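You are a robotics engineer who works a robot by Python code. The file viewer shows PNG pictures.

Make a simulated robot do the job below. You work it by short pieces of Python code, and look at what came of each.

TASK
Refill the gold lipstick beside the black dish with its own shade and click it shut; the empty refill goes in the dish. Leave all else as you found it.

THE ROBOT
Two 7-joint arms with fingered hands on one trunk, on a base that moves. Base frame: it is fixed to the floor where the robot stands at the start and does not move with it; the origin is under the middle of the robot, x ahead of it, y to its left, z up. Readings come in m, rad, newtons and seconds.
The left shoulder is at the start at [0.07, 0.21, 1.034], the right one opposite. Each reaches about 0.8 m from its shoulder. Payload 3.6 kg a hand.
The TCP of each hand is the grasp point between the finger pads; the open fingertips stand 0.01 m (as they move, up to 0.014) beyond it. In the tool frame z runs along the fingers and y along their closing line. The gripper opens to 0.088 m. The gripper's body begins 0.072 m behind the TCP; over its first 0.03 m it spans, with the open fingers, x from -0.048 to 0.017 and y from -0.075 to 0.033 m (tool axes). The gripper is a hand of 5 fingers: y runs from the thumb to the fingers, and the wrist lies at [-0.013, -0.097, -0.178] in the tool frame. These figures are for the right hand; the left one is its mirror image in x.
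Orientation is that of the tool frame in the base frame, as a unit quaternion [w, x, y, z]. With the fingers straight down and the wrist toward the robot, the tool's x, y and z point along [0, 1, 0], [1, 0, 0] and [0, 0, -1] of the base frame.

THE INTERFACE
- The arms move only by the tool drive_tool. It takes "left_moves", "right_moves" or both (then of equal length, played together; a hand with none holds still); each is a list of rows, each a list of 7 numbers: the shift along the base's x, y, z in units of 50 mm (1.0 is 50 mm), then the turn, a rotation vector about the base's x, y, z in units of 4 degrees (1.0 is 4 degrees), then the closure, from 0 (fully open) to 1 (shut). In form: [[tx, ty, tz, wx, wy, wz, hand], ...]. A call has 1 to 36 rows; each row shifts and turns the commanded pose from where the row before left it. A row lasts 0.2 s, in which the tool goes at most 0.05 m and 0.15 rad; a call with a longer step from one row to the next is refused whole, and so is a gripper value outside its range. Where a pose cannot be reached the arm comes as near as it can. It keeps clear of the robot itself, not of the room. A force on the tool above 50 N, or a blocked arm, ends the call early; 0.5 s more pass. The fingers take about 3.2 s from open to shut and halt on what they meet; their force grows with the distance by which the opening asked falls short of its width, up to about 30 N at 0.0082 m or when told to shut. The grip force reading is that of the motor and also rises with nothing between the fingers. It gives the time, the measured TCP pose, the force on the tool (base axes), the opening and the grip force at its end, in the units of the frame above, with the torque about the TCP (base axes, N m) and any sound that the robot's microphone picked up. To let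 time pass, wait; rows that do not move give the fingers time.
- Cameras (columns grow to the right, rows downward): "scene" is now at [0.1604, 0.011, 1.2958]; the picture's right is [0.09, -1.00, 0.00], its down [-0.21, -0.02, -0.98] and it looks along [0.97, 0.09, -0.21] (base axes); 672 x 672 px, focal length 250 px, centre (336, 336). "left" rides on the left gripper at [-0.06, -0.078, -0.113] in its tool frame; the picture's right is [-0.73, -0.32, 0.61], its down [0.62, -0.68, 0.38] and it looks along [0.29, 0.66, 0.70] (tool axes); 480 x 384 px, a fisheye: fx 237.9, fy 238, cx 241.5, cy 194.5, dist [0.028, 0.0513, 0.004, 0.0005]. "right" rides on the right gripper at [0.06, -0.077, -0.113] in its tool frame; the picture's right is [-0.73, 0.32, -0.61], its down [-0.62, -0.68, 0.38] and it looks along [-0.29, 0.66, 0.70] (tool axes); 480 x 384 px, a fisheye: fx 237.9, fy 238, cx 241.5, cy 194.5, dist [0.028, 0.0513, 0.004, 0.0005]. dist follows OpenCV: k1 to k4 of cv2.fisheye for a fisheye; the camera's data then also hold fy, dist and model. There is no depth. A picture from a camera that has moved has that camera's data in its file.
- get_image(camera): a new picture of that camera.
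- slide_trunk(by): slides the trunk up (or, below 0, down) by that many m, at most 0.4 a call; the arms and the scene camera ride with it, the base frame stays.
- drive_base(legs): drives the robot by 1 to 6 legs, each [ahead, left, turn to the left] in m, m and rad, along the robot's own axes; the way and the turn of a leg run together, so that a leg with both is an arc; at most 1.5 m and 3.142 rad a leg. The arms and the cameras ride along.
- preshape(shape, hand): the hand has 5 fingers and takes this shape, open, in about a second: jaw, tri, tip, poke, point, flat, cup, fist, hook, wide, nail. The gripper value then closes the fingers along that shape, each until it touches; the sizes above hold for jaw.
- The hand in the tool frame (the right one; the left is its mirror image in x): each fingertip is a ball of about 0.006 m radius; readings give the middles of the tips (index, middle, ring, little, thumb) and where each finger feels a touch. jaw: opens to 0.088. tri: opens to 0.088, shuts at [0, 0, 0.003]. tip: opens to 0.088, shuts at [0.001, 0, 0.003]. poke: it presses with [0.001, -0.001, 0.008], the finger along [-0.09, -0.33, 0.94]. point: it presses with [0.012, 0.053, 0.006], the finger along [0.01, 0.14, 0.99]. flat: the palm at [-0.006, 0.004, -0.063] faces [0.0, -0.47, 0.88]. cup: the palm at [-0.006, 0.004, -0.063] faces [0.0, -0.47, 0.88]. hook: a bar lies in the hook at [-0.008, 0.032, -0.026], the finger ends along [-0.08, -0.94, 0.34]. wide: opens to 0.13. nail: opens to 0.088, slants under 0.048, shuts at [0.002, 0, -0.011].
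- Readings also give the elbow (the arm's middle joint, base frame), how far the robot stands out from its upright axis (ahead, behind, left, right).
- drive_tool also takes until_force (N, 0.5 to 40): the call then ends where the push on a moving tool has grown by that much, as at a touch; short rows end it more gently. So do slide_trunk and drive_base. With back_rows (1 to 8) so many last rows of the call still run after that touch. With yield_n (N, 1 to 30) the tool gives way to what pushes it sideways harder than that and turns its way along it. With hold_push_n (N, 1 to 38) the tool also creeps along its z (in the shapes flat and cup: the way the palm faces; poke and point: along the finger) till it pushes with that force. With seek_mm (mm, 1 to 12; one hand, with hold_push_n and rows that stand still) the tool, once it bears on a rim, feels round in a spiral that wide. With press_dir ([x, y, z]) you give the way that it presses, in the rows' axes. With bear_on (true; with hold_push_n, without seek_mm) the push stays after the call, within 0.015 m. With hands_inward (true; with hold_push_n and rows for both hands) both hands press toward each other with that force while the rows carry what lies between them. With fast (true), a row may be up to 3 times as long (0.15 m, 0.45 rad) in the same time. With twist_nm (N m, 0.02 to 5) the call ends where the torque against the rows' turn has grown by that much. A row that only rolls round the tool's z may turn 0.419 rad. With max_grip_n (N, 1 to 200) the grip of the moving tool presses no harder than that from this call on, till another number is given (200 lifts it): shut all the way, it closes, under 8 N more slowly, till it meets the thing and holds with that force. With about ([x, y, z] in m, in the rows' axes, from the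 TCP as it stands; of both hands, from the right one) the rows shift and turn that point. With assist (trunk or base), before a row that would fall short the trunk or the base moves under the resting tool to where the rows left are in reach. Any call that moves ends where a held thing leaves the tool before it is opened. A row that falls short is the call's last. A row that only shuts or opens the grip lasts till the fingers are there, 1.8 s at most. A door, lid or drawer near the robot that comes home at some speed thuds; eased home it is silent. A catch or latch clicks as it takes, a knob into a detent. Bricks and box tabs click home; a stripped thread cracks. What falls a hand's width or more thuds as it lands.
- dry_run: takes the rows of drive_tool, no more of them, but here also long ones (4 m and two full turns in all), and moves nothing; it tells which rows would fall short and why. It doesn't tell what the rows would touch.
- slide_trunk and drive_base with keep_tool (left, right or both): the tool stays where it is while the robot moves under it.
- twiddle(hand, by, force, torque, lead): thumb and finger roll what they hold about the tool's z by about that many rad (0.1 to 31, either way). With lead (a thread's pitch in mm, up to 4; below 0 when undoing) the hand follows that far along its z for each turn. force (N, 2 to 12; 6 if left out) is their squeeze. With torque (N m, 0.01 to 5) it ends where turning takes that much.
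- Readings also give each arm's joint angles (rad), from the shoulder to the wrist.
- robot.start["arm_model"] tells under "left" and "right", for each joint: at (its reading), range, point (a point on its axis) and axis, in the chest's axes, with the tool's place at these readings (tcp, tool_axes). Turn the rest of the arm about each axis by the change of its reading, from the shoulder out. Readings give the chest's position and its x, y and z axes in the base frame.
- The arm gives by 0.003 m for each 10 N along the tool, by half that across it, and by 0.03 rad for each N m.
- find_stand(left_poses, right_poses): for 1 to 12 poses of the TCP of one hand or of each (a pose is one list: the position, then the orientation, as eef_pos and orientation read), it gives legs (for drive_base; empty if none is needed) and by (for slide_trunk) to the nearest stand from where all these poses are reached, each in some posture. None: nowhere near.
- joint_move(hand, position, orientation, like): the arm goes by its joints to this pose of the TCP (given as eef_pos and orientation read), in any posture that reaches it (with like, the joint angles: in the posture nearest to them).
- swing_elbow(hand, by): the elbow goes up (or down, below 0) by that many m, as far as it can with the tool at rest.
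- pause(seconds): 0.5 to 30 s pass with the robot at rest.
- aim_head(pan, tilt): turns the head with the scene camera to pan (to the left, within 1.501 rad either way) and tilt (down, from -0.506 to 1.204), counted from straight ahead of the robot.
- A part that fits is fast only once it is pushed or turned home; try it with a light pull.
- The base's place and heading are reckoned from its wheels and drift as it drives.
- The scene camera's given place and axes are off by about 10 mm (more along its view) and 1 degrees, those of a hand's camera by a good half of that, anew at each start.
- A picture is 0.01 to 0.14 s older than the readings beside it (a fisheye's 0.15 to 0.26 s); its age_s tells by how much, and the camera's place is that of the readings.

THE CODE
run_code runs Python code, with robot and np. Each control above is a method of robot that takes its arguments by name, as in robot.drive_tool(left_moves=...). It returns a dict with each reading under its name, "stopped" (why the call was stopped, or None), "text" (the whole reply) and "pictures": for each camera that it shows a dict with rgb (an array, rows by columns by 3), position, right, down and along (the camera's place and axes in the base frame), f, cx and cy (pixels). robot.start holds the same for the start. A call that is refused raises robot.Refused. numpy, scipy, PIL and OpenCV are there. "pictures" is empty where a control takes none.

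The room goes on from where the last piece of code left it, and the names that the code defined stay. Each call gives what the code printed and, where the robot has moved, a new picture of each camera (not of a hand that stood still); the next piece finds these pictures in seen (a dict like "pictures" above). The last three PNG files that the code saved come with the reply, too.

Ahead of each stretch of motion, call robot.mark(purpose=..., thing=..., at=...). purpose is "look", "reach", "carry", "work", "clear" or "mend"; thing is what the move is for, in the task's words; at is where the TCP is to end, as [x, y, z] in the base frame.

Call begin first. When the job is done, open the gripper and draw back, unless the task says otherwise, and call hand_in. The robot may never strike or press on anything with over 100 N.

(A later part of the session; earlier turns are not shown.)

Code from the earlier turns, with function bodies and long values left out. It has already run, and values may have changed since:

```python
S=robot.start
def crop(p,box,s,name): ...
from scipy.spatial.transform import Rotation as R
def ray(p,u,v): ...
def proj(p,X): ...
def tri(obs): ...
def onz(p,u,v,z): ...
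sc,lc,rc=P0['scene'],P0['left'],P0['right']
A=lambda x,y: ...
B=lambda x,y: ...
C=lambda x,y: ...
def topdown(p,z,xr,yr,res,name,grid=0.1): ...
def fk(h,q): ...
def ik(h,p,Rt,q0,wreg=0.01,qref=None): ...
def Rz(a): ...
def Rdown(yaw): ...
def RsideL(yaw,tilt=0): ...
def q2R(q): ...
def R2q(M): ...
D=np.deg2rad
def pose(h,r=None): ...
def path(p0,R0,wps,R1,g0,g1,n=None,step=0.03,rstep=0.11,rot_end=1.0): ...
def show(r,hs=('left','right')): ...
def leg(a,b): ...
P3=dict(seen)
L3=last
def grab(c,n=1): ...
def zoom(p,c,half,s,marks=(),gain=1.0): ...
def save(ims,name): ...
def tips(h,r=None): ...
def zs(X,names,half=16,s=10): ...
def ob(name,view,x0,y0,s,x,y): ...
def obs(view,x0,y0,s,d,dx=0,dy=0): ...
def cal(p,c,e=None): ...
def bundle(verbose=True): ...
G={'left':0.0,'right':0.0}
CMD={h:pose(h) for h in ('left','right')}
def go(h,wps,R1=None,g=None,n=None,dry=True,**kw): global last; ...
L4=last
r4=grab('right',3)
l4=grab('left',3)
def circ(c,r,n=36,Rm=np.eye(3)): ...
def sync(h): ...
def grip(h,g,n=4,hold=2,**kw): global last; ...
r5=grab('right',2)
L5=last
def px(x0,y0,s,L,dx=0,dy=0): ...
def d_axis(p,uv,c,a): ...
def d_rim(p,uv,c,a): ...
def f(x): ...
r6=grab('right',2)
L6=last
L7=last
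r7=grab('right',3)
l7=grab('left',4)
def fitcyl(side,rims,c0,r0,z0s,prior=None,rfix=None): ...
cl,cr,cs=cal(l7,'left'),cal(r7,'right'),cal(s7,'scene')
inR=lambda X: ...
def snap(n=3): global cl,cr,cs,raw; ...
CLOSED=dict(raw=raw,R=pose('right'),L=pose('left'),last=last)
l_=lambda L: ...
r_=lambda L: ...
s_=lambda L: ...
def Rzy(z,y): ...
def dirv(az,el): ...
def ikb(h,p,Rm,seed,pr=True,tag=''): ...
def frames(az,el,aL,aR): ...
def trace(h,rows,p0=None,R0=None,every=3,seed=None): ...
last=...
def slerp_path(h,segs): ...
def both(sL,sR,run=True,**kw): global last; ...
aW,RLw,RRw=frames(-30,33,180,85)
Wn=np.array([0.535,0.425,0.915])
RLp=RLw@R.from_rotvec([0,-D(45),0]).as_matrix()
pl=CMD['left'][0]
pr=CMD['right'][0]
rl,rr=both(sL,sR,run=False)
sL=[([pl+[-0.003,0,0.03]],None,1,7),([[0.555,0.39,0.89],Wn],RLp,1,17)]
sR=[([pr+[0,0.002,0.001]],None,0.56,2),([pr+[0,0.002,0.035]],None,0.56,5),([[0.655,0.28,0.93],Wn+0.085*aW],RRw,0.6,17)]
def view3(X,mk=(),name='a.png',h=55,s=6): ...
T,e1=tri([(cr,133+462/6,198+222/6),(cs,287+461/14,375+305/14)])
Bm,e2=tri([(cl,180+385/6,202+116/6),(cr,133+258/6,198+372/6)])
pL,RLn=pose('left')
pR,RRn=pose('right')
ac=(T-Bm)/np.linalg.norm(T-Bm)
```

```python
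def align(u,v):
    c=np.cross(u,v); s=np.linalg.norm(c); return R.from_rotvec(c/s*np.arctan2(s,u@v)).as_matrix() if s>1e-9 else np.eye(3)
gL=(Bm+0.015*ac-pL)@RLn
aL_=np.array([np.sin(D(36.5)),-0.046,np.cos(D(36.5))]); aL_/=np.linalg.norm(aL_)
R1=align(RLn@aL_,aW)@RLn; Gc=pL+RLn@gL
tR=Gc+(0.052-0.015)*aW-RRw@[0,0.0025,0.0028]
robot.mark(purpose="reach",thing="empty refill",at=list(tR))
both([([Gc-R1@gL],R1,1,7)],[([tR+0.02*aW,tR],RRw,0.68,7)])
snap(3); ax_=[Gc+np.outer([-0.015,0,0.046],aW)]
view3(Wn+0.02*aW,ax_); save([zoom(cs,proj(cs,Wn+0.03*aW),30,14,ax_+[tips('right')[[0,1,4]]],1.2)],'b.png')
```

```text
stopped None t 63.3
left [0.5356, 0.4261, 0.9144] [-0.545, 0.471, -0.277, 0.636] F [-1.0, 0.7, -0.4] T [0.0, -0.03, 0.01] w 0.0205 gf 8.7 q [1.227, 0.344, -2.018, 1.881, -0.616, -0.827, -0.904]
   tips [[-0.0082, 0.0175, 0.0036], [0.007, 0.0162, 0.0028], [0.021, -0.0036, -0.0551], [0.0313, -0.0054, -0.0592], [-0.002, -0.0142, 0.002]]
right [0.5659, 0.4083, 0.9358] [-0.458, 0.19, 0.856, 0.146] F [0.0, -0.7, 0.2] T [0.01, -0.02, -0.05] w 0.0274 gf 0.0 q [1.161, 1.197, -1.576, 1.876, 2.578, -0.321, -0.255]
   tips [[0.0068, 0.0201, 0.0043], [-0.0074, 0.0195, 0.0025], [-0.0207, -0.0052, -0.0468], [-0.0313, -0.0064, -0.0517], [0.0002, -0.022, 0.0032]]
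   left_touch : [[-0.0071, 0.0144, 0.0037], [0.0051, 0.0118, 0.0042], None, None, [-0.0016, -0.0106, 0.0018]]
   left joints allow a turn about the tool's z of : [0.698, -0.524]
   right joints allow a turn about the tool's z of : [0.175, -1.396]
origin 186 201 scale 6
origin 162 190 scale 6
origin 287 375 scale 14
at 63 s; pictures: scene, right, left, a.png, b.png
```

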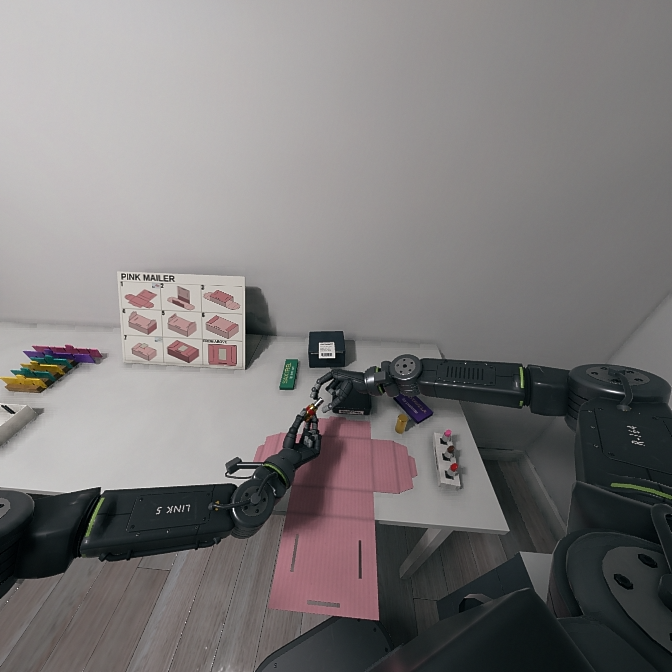

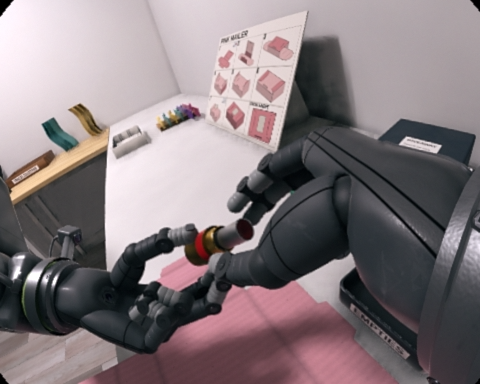

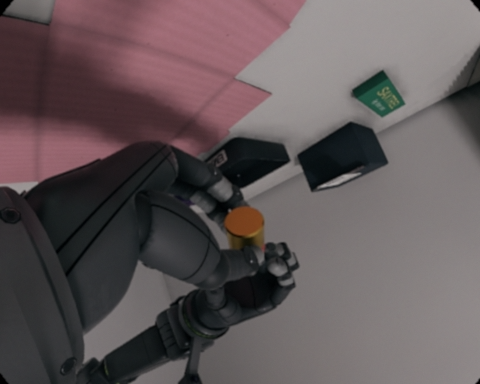

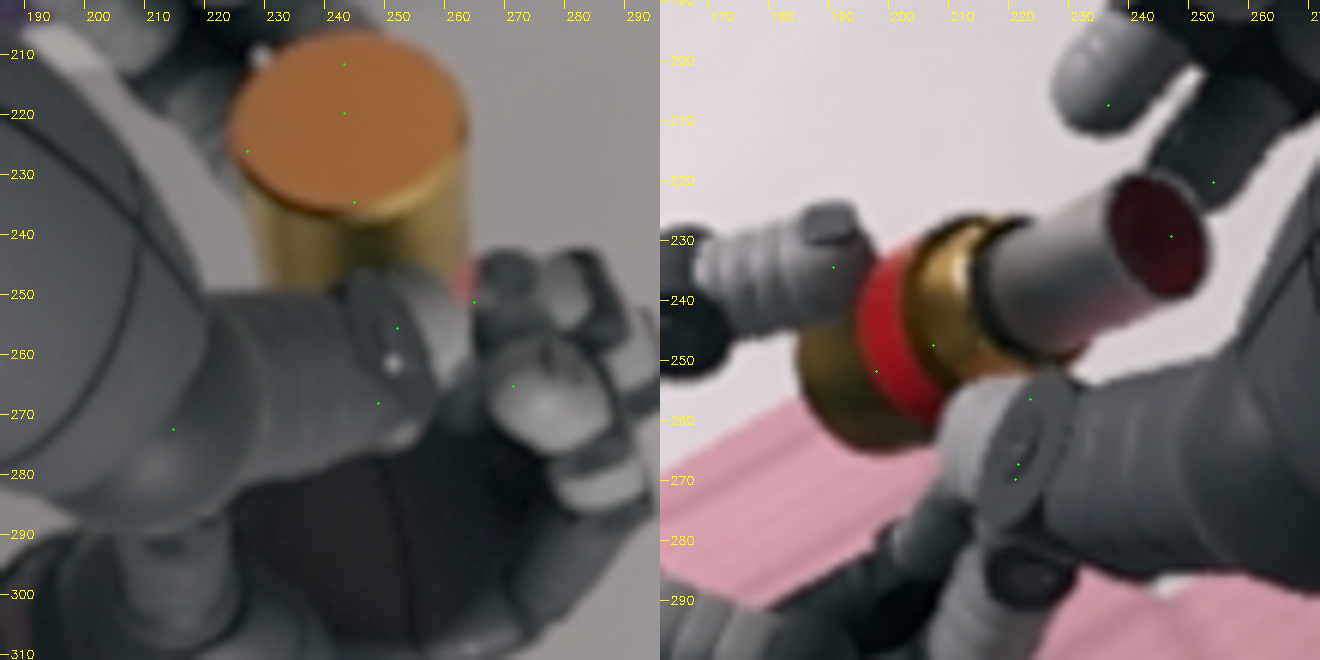

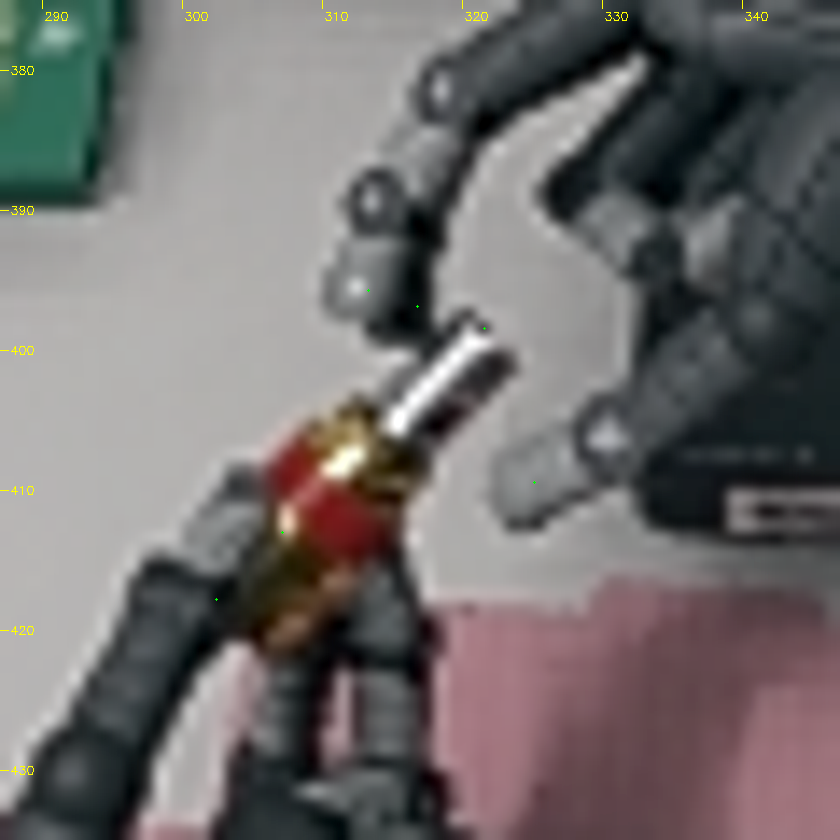

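```python
robot.mark(purpose="reach",thing="empty refill",at=list(tR))
dv=RRw@[0.0008,0,0]/0.05
last=robot.drive_tool(right_moves=[[*map(float,dv),0,0,0,0.74]]+[[0]*6+[g] for g in (0.79,0.83,0.88,1,1,1)],max_grip_n=13); G['right']=1.0; show(last)
snap(3)
view3(Wn+0.02*aW,ax_); save([zoom(cs,proj(cs,Wn+0.03*aW),30,14,ax_+[tips('right')[[0,1,4]]],1.2)],'b.png')
```

```text
stopped None t 65.9
left [0.5356, 0.4261, 0.9144] [-0.545, 0.471, -0.277, 0.636] F [-0.2, 0.1, -0.6] T [-0.01, -0.02, -0.04] w 0.0217 gf 9.0 q [1.23, 0.344, -2.018, 1.883, -0.613, -0.827, -0.906]
   tips [[-0.007, 0.0174, 0.0029], [0.0071, 0.0148, 0.0023], [0.021, -0.0036, -0.0551], [0.0313, -0.0054, -0.0592], [-0.002, -0.0142, 0.002]]
right [0.5658, 0.4084, 0.9357] [-0.458, 0.19, 0.857, 0.144] F [-0.1, 0.6, 0.0] T [0.02, 0.0, 0.0] w 0.0132 gf 8.8 q [1.122, 1.199, -1.527, 1.878, 2.524, -0.33, -0.208]
   tips [[0.0068, 0.0097, 0.0032], [-0.0073, 0.011, 0.0024], [-0.021, -0.0049, -0.0535], [-0.0306, -0.0066, -0.058], [0.0008, -0.0082, 0.001]]
   left_mean force : [0.05, -0.18, -0.75]
   left_touch : [[-0.0052, 0.0142, 0.003], [0.005, 0.0117, 0.0042], None, None, [-0.0007, -0.0099, 0.0026]]
   right_mean force : [-0.03, 0.15, -0.22]
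   right_touch : [[0.0042, 0.007, 0.0015], [-0.0058, 0.0089, 0.0016], None, None, [-0.0001, -0.0049, 0.0014]]
   right joints allow a turn about the tool's z of : [0.0, -1.396]
origin 186 201 scale 6
origin 162 190 scale 6
origin 287 375 scale 14
at 66 s; pictures: scene, right, a.png, b.png
```

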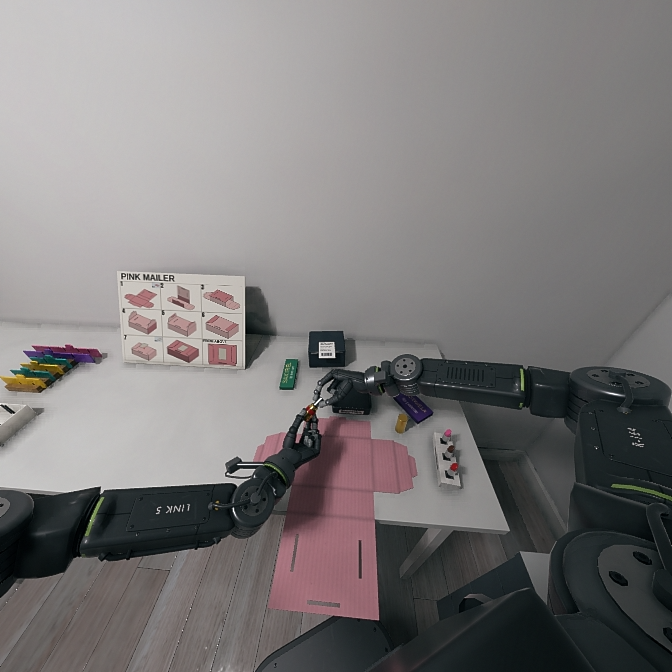

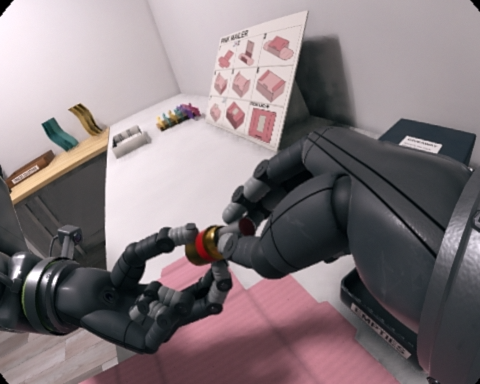

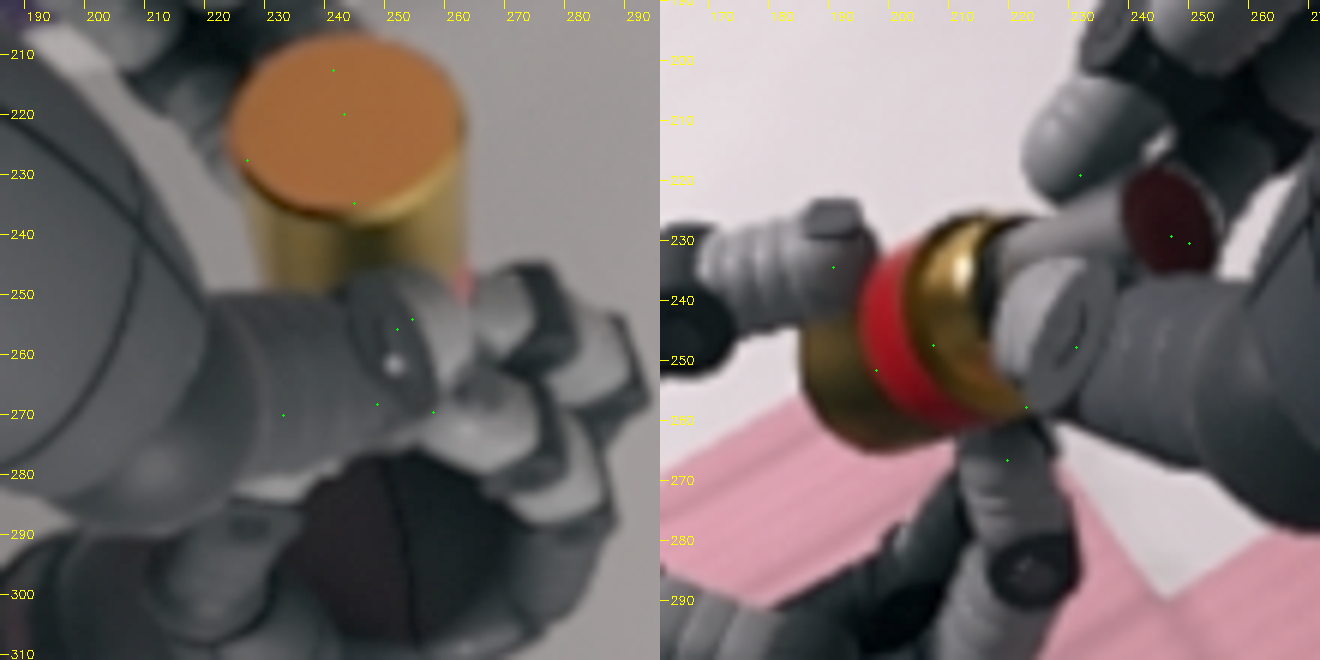

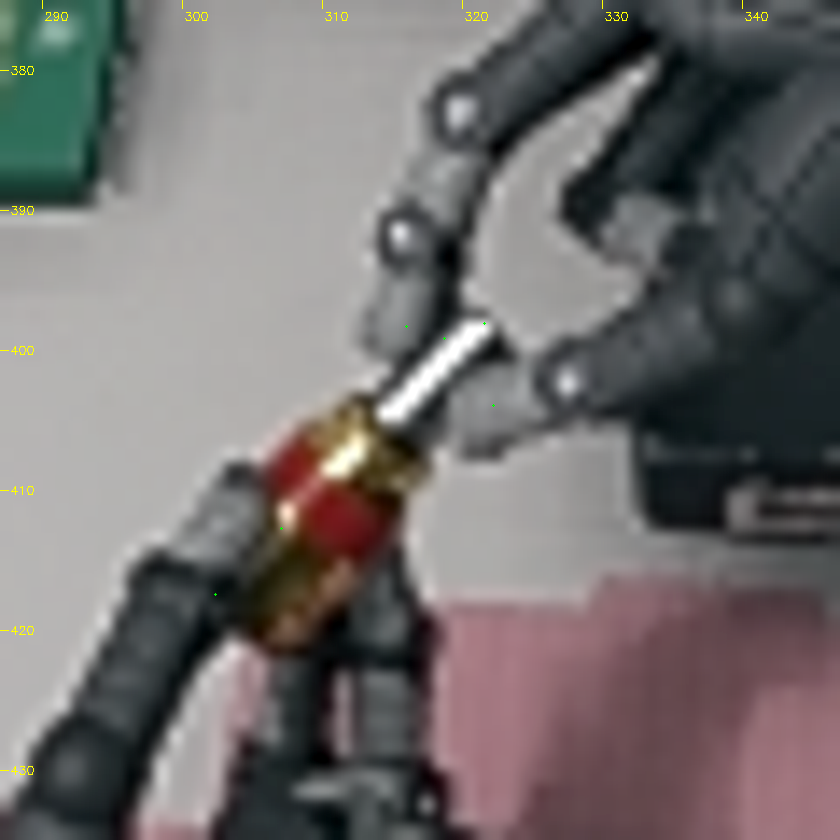

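```python
sync('left'); sync('right'); pL,RLn=CMD['left']
Gc=pL+RLn@gL
R2=RLn@R.from_rotvec([0,D(38.5),0]).as_matrix(); gL2=np.array([-0.001,0.0015,0.003])
rows=path(pL,RLn,[Gc-R2@gL2],R2,1,1,n=12)
trace('left',rows); d=robot.dry_run(left_moves=rows); print(d['text'])
if d['text'].startswith('every row'):
    robot.mark(purpose="mend",thing="gold lipstick's case, grip brought into line",at=list(Gc-R2@gL2))
    last=robot.drive_tool(left_moves=rows,max_grip_n=5); show(last); print(Gc-R2@gL2,last['left_elbow'])
snap(3)
view3(Wn+0.02*aW,ax_); save([zoom(cs,proj(cs,Wn+0.03*aW),30,14,ax_+[tips('right')[[0,1,4]]],1.2)],'b.png')
```

```text
3 [0.536 0.427 0.914] wrist [0.333 0.433 0.923] cam [0.406 0.501 0.918] [ 1.28  0.36 -2.08  1.83 -0.8  -0.71 -0.77]
6 [0.536 0.428 0.914] wrist [0.337 0.469 0.915] cam [0.42  0.523 0.919] [ 1.35  0.37 -2.16  1.75 -1.15 -0.6  -0.5 ]
9 [0.536 0.429 0.914] wrist [0.347 0.504 0.91 ] cam [0.438 0.542 0.922] [ 1.4   0.34 -2.24  1.64 -1.57 -0.59 -0.15]
12 [0.536 0.43  0.914] wrist [0.357 0.526 0.909] cam [0.452 0.553 0.926] [ 1.44  0.31 -2.28  1.55 -1.83 -0.63  0.06]
every row is in reach
left fingertips at the last pose, as now bent (base frame): [[0.548, 0.43, 0.9], [0.539, 0.419, 0.901], [0.482, 0.438, 0.889], [0.473, 0.432, 0.887], [0.531, 0.434, 0.926]]
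stopped None t 68.8
left [0.5346, 0.4294, 0.9133] [-0.423, 0.236, -0.439, 0.757] F [-0.9, 0.9, -0.2] T [-0.05, 0.04, 0.05] w 0.021 gf 5.2 q [1.367, 0.368, -2.169, 1.566, -1.944, -0.546, 0.089]
   tips [[-0.007, 0.0174, 0.0029], [0.0072, 0.0147, 0.0034], [0.0206, -0.004, -0.0536], [0.0315, -0.0055, -0.058], [-0.0003, -0.015, 0.002]]
right [0.5657, 0.4084, 0.9357] [-0.458, 0.19, 0.857, 0.144] F [0.5, -0.2, 0.4] T [0.05, -0.02, 0.02] w 0.0116 gf 9.9 q [1.122, 1.199, -1.525, 1.878, 2.524, -0.33, -0.208]
   tips [[0.0066, 0.0092, 0.0022], [-0.0077, 0.0115, 0.003], [-0.0214, -0.0032, -0.0553], [-0.0317, -0.0046, -0.0584], [0.0008, -0.0082, 0.001]]
   left_touch : [[-0.0053, 0.0132, 0.003], [0.0044, 0.0119, 0.0032], None, None, [-0.0013, -0.0086, 0.0025]]
   right_touch : [[0.0043, 0.0066, 0.0026], [-0.0053, 0.0096, 0.0017], None, None, [-0.0012, -0.0039, 0.0011]]
   left joints allow a turn about the tool's z of : [0.175, -1.047]
[0.5357 0.4297 0.9139] [0.1413, 0.6072, 1.0918]
origin 202 195 scale 6
origin 162 190 scale 6
origin 287 375 scale 14
at 69 s; pictures: scene, left, a.png, b.png
```

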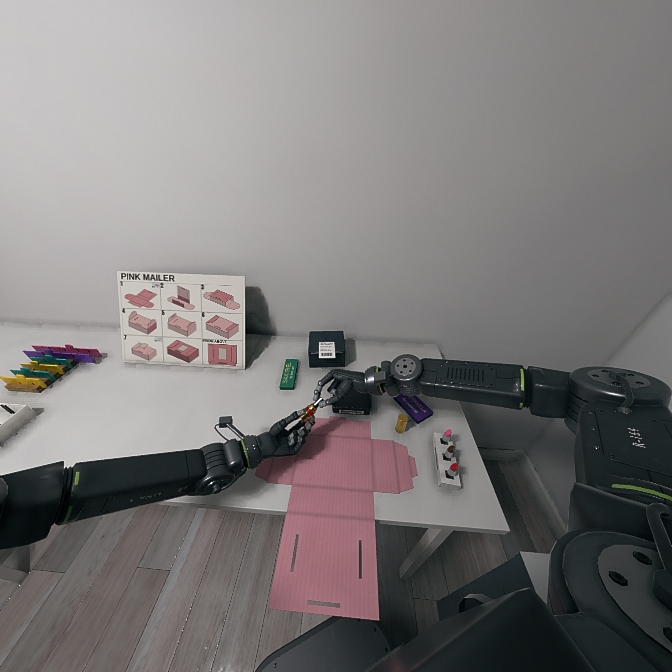

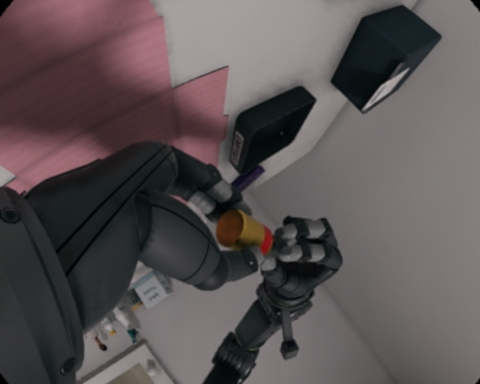

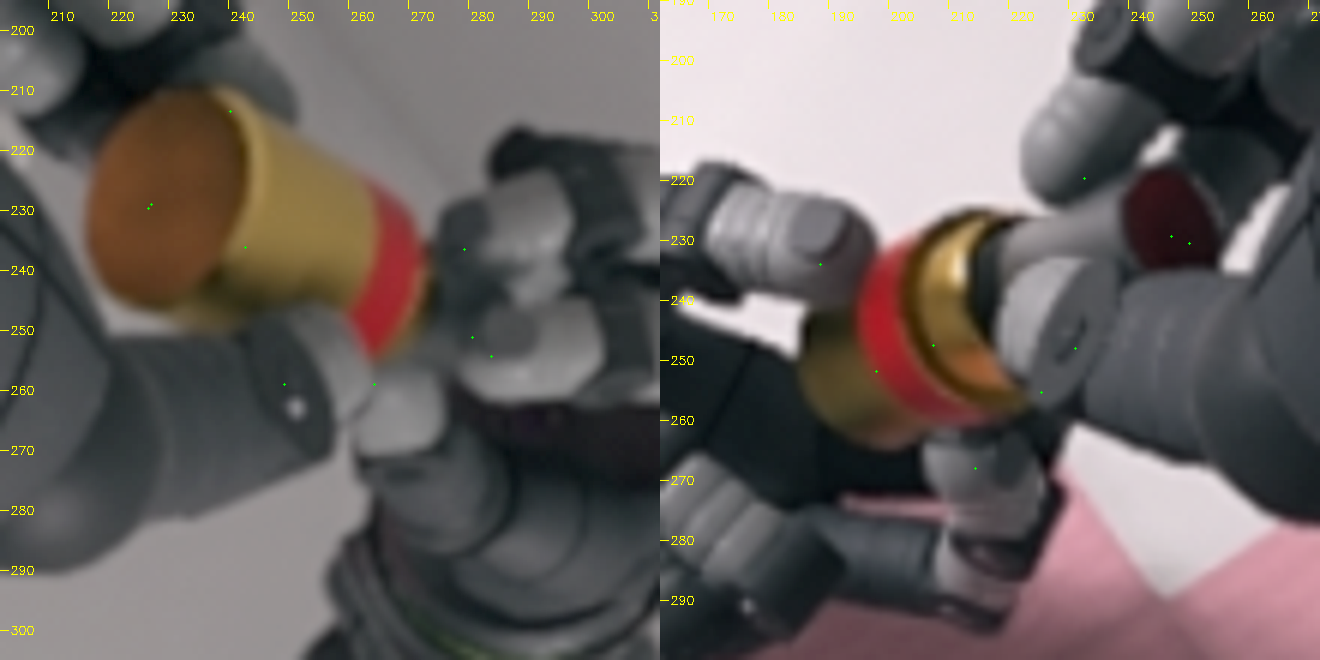

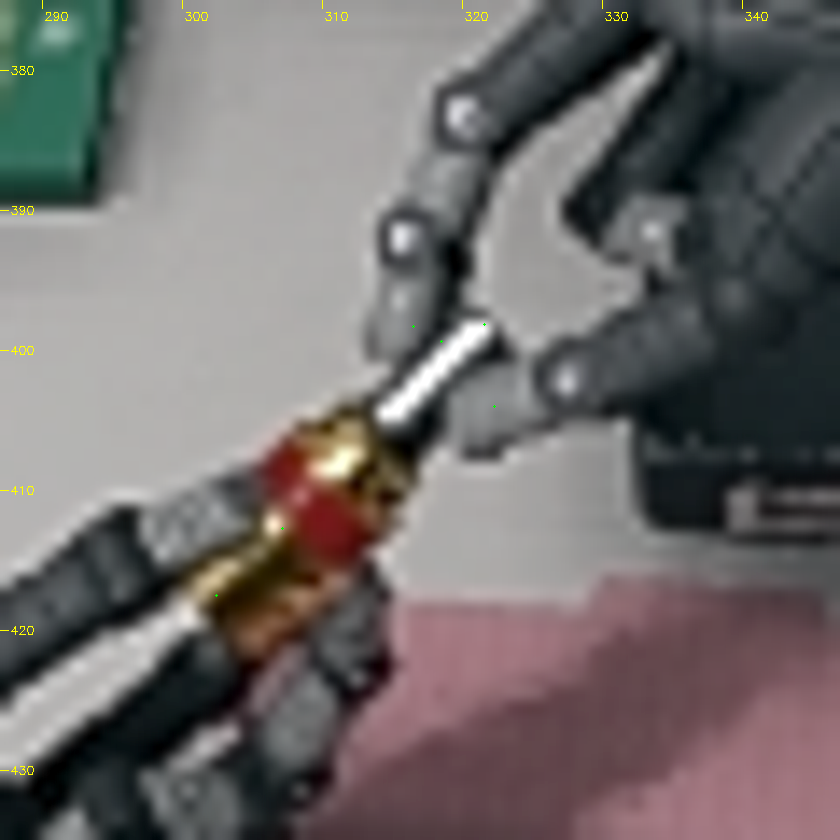

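```python
robot.mark(purpose="work",thing="empty refill (pull out)",at=list(pose('right')[0]+0.035*aW))
still=[[0]*6+[1.0]]
last=robot.drive_tool(left_moves=still*2,right_moves=still*2,max_grip_n=20); show(last)
snap(3)
view3(Wn+0.02*aW,ax_)
SEATED=dict(R=pose('right'),L=pose('left'),raw=raw)
```

```text
stopped None t 69.8
left [0.5347, 0.4294, 0.9133] [-0.423, 0.237, -0.439, 0.756] F [-0.4, -0.6, -0.7] T [-0.01, 0.01, 0.0] w 0.0189 gf 20.0 q [1.367, 0.368, -2.169, 1.566, -1.944, -0.545, 0.089]
   tips [[-0.0071, 0.016, 0.0036], [0.0074, 0.015, 0.0032], [0.0214, -0.0035, -0.0554], [0.031, -0.0049, -0.0596], [-0.0008, -0.0134, 0.0012]]
right [0.5653, 0.4108, 0.9341] [-0.458, 0.19, 0.857, 0.145] F [0.4, 0.5, 0.3] T [0.02, 0.02, -0.04] w 0.0098 gf 13.8 q [1.124, 1.197, -1.527, 1.878, 2.522, -0.328, -0.206]
   tips [[0.0068, 0.0091, 0.0026], [-0.0079, 0.011, 0.0036], [-0.0214, -0.0032, -0.0553], [-0.0317, -0.0046, -0.0584], [0.0006, -0.0066, 0.0013]]
   left_mean force : [0.16, -0.1, -0.35]
   left_touch : [[-0.006, 0.0137, 0.0029], [0.0056, 0.012, 0.0032], None, None, [-0.0011, -0.0088, 0.001]]
   right_mean force : [-0.09, -0.13, -0.3]
   right_touch : [[0.0044, 0.0051, 0.0034], [-0.0059, 0.0092, 0.0029], None, None, [-0.0011, -0.0037, 0.001]]
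   left joints allow a turn about the tool's z of : [0.175, -1.047]
   right joints allow a turn about the tool's z of : [0.0, -1.396]
origin 202 195 scale 6
origin 162 190 scale 6
at 70 s; pictures: scene, a.png
```

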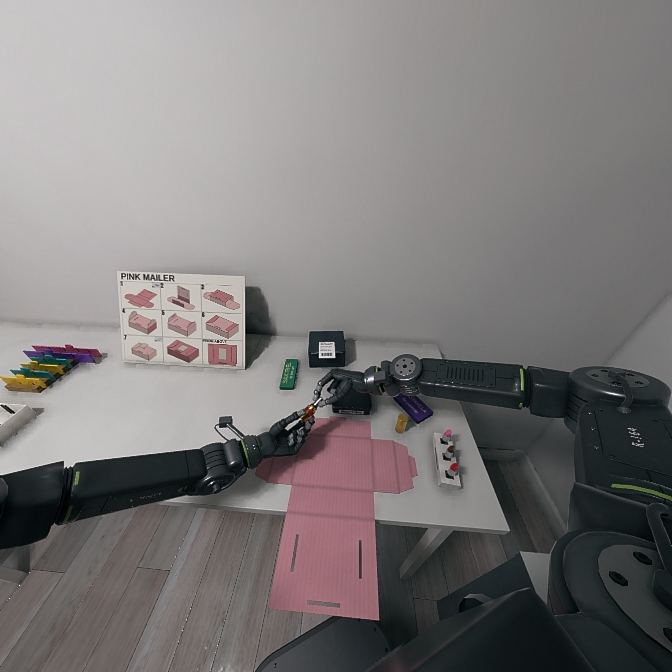

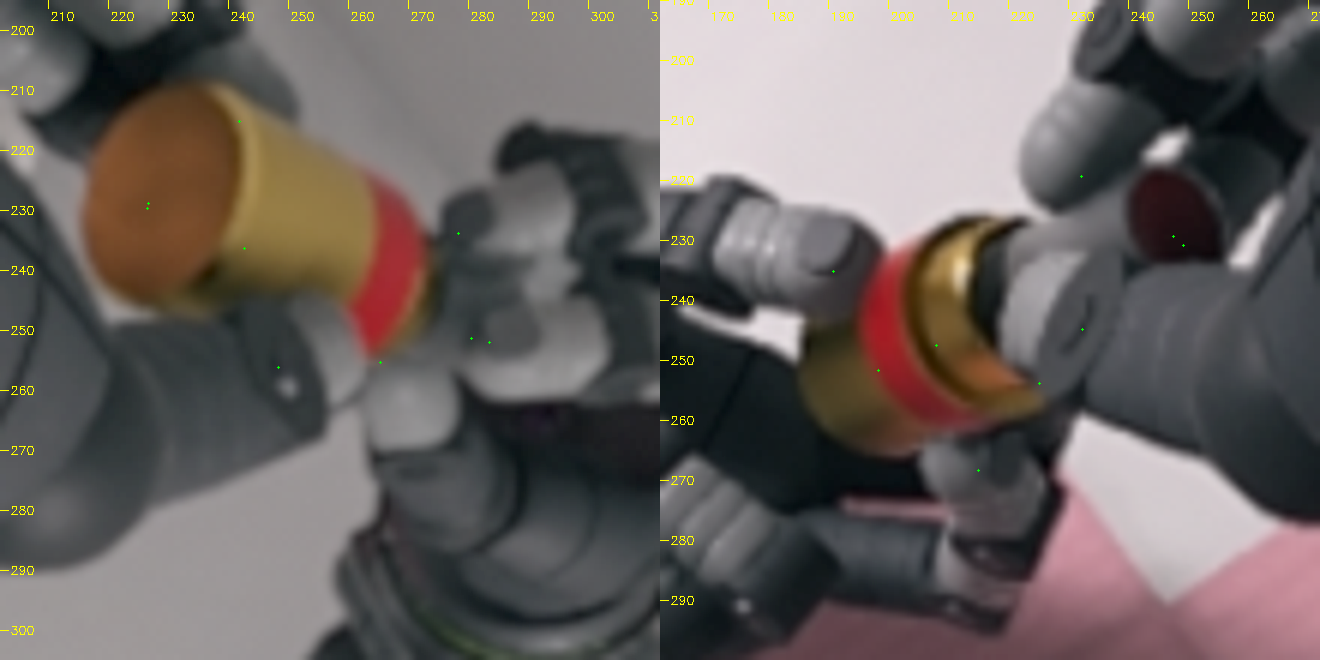

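```python
def camM(p): return np.stack([p['right'],p['down'],p['along']],1)
pairs={'right':[(rc,S),(P3['right'],L3),(r4,L4),(r5,L5),(r6,L6),(r7,L7),(CLOSED['raw']['right'],CLOSED['last']),(raw['right'],last)],
       'left':[(lc,S),(P3['left'],L3),(l4,L4),(l7,L7),(CLOSED['raw']['left'],CLOSED['last']),(raw['left'],last)]}
C2T={}
for h,pp in pairs.items():
    ts=np.array([(pose(h,r_)[0]-p['position'])@camM(p) for p,r_ in pp]); Rs=R.from_matrix([camM(p).T@pose(h,r_)[1] for p,r_ in pp])
    C2T[h]=(ts.mean(0),Rs.mean().as_matrix()); print(h,ts.std(0),-ts.mean(0)@C2T[h][1])
def cpose(h,p=None):
    p=raw[h] if p is None else p; M=R.from_matrix(camM(p)).as_matrix(); return p['position']+M@C2T[h][0],M@C2T[h][1]
print(cpose('right')[0],cpose('left')[0])
T,e1=tri([(cr,162+519/6,190+222/6),(cs,287+490/14,375+336/14)])
Bm,e2=tri([(cl,202+166/6,195+194/6),(cr,162+221/6,190+372/6)])
ac=(T-Bm)/np.linalg.norm(T-Bm); print(T,e1,Bm,e2,np.linalg.norm(T-Bm),ac,aW)
SEATED.update(cR=cpose('right'),cL=cpose('left'),T=T,B=Bm)
def lin(v,steps,g=1.0): return [[*map(float,np.array(v)*s/0.05),0,0,0,g] for s in steps]
robot.mark(purpose="work",thing="empty refill (pull out)",at=list(pose('right')[0]+0.035*aW))
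last=robot.drive_tool(right_moves=lin(aW,[0.0015,0.002,0.002,0.002,0.002,0.0025]),until_force=16); show(last)
snap(3)
view3(Wn+0.025*aW,ax_); save([zoom(cs,proj(cs,Wn+0.03*aW),30,14,ax_+[tips('right')[[0,1,4]]],1.2)],'b.png')
```

```text
right [0.0008 0.0009 0.0007] [ 0.0599 -0.0775 -0.1142]
left [0.0009 0.0006 0.0005] [-0.0598 -0.0773 -0.1147]
[0.5642 0.4108 0.9359] [0.5351 0.4301 0.9144]
[0.5721 0.4092 0.9383] [0.0017, 0.0017] [0.5289 0.4358 0.9049] [0.0011, 0.0011] 0.06076144424711491 [ 0.7111 -0.4385  0.5496] [ 0.7263 -0.4193  0.5446]
stopped None t 71.5
left [0.5346, 0.4296, 0.9133] [-0.423, 0.236, -0.439, 0.757] F [0.9, 0.7, -0.7] T [-0.01, 0.02, 0.0] w 0.0186 gf 19.7 q [1.367, 0.367, -2.169, 1.566, -1.944, -0.546, 0.091]
   tips [[-0.0071, 0.016, 0.0036], [0.0067, 0.0145, 0.0016], [0.0214, -0.0035, -0.0554], [0.031, -0.0049, -0.0596], [-0.0008, -0.0134, 0.0012]]
right [0.5749, 0.4056, 0.9406] [-0.458, 0.19, 0.857, 0.144] F [0.0, -0.1, -1.1] T [0.0, -0.01, -0.01] w 0.0082 gf 13.9 q [1.082, 1.215, -1.456, 1.868, 2.485, -0.372, -0.169]
   tips [[0.0068, 0.0091, 0.0026], [-0.0076, 0.0117, 0.0023], [-0.0214, -0.0032, -0.0553], [-0.0317, -0.0046, -0.0584], [0.0002, -0.008, 0.0023]]
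   left_touch : [[-0.0063, 0.0137, 0.0033], [0.0045, 0.0122, 0.0044], None, None, [-0.0014, -0.0098, 0.0016]]
   right_touch : [[0.0039, 0.006, 0.0032], [-0.0055, 0.0096, 0.0035], None, None, [-0.0003, -0.0042, 0.0025]]
   right joints allow a turn about the tool's z of : [0.0, -1.396]
origin 206 197 scale 6
origin 157 191 scale 6
origin 287 375 scale 14
at 71 s; pictures: scene, right, a.png, b.png
```

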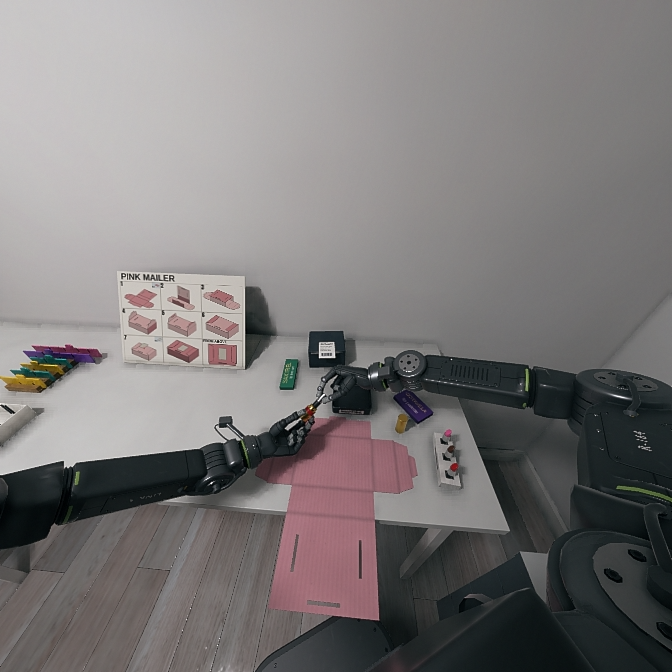

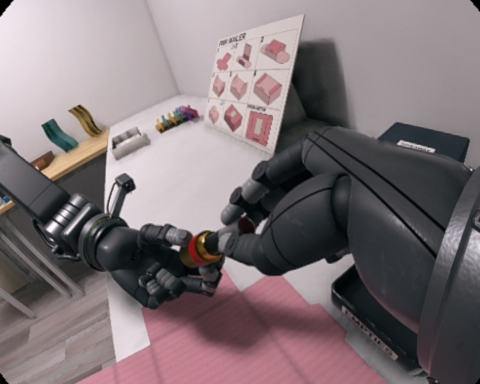

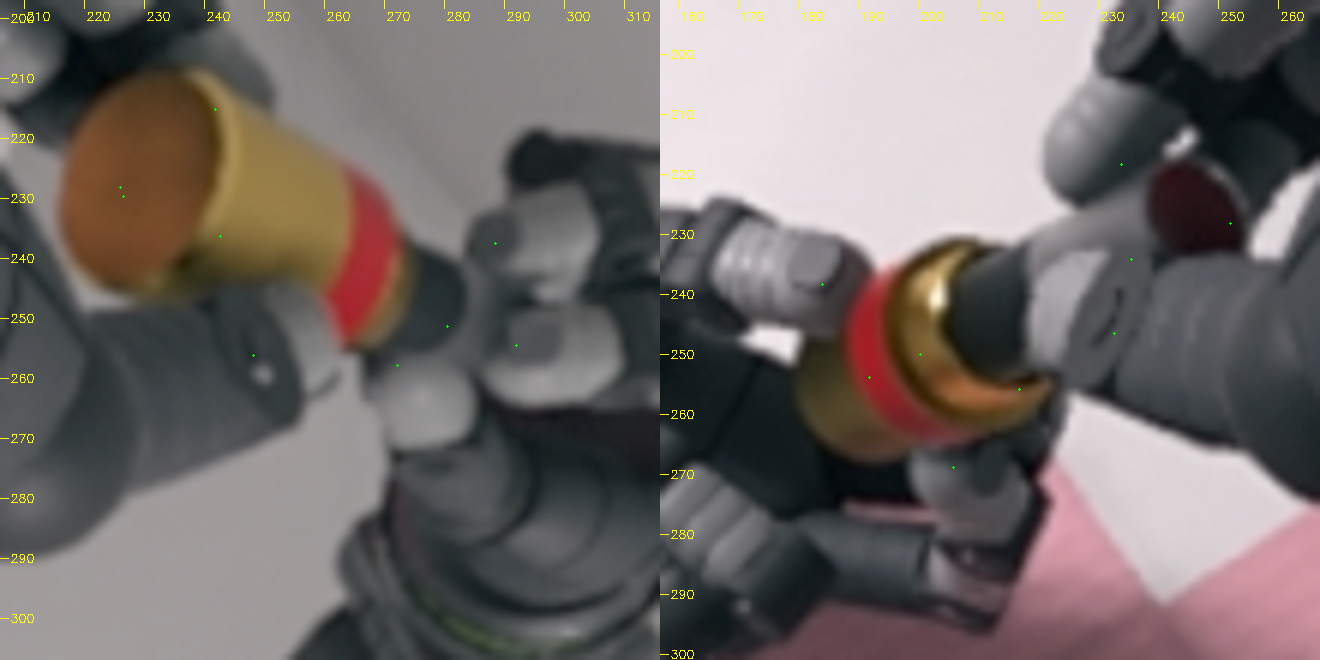

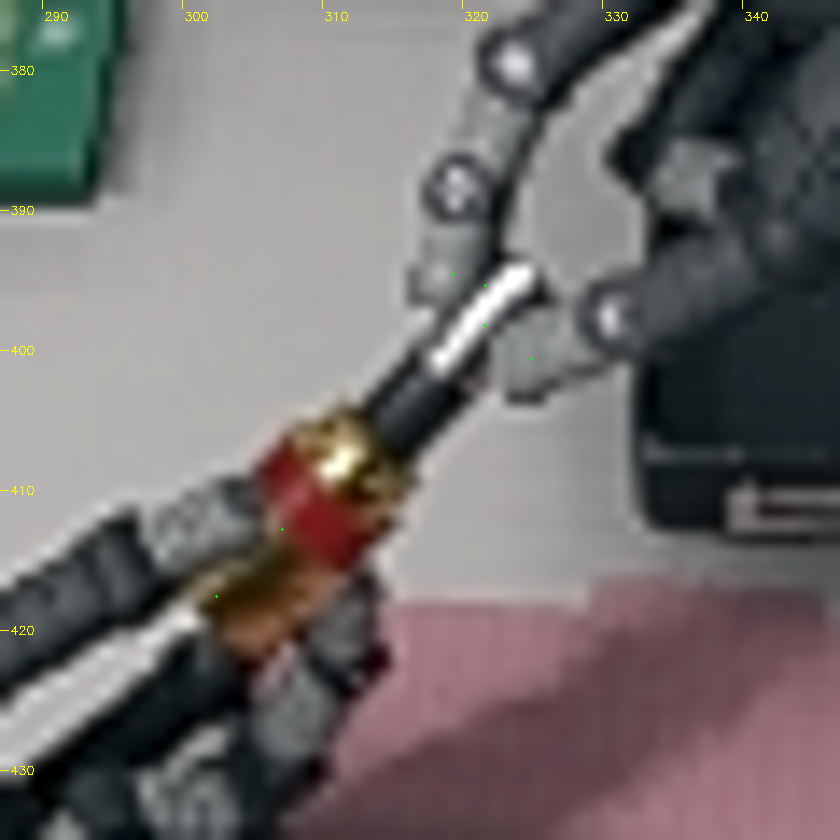

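```python
OUT12=dict(raw=raw,cR=cpose('right'))
rows=lin(aW,[0.004,0.005,0.006,0.006,0.005])
last=robot.drive_tool(left_moves=still*len(rows),right_moves=rows,max_grip_n=10); show(last)
snap(4); OUT=dict(raw=raw,cR=cpose('right'),cL=cpose('left'))
print(OUT['cR'][0]-SEATED['cR'][0],(OUT['cR'][0]-SEATED['cR'][0])@RRw)
X=Wn+0.04*aW
save([zoom(cl,proj(cl,X),45,8,[],1.6),zoom(cr,proj(cr,X),45,8,[],1.4)],'a.png'); save([zoom(cs,proj(cs,X),25,18,[],1.3)],'b.png')
```

```text
stopped None t 72.9
left [0.5346, 0.4294, 0.9133] [-0.423, 0.236, -0.439, 0.757] F [-0.1, 0.8, -0.6] T [0.0, 0.0, -0.03] w 0.0201 gf 10.2 q [1.367, 0.367, -2.169, 1.566, -1.944, -0.546, 0.091]
   tips [[-0.0068, 0.017, 0.0015], [0.0084, 0.0148, 0.0028], [0.0214, -0.0035, -0.0554], [0.031, -0.0049, -0.0596], [-0.0014, -0.0134, 0.002]]
right [0.5932, 0.3944, 0.9561] [-0.457, 0.19, 0.857, 0.144] F [0.3, 0.2, -0.4] T [0.01, 0.01, 0.0] w 0.0104 gf 8.7 q [1.084, 1.253, -1.412, 1.843, 2.515, -0.449, -0.182]
   tips [[0.0068, 0.0091, 0.0026], [-0.0074, 0.0114, 0.0024], [-0.0214, -0.0032, -0.0553], [-0.0317, -0.0046, -0.0584], [0.0007, -0.009, 0.0016]]
   left_touch : [[-0.0058, 0.0143, 0.0036], [0.0052, 0.0116, 0.0022], None, None, [-0.0003, -0.0085, 0.0025]]
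   right_touch : [[0.0047, 0.0075, 0.0035], [-0.0054, 0.009, 0.0035], None, None, [0.001, -0.0041, 0.0013]]
   left joints allow a turn about the tool's z of : [0.175, -1.047]
   right joints allow a turn about the tool's z of : [0.175, -1.222]
[ 0.027  -0.0157  0.0203] [ 0.     -0.0001 -0.0372]
origin 227 211 scale 8
origin 159 205 scale 8
origin 295 376 scale 18
at 73 s; pictures: scene, right, a.png, b.png
```

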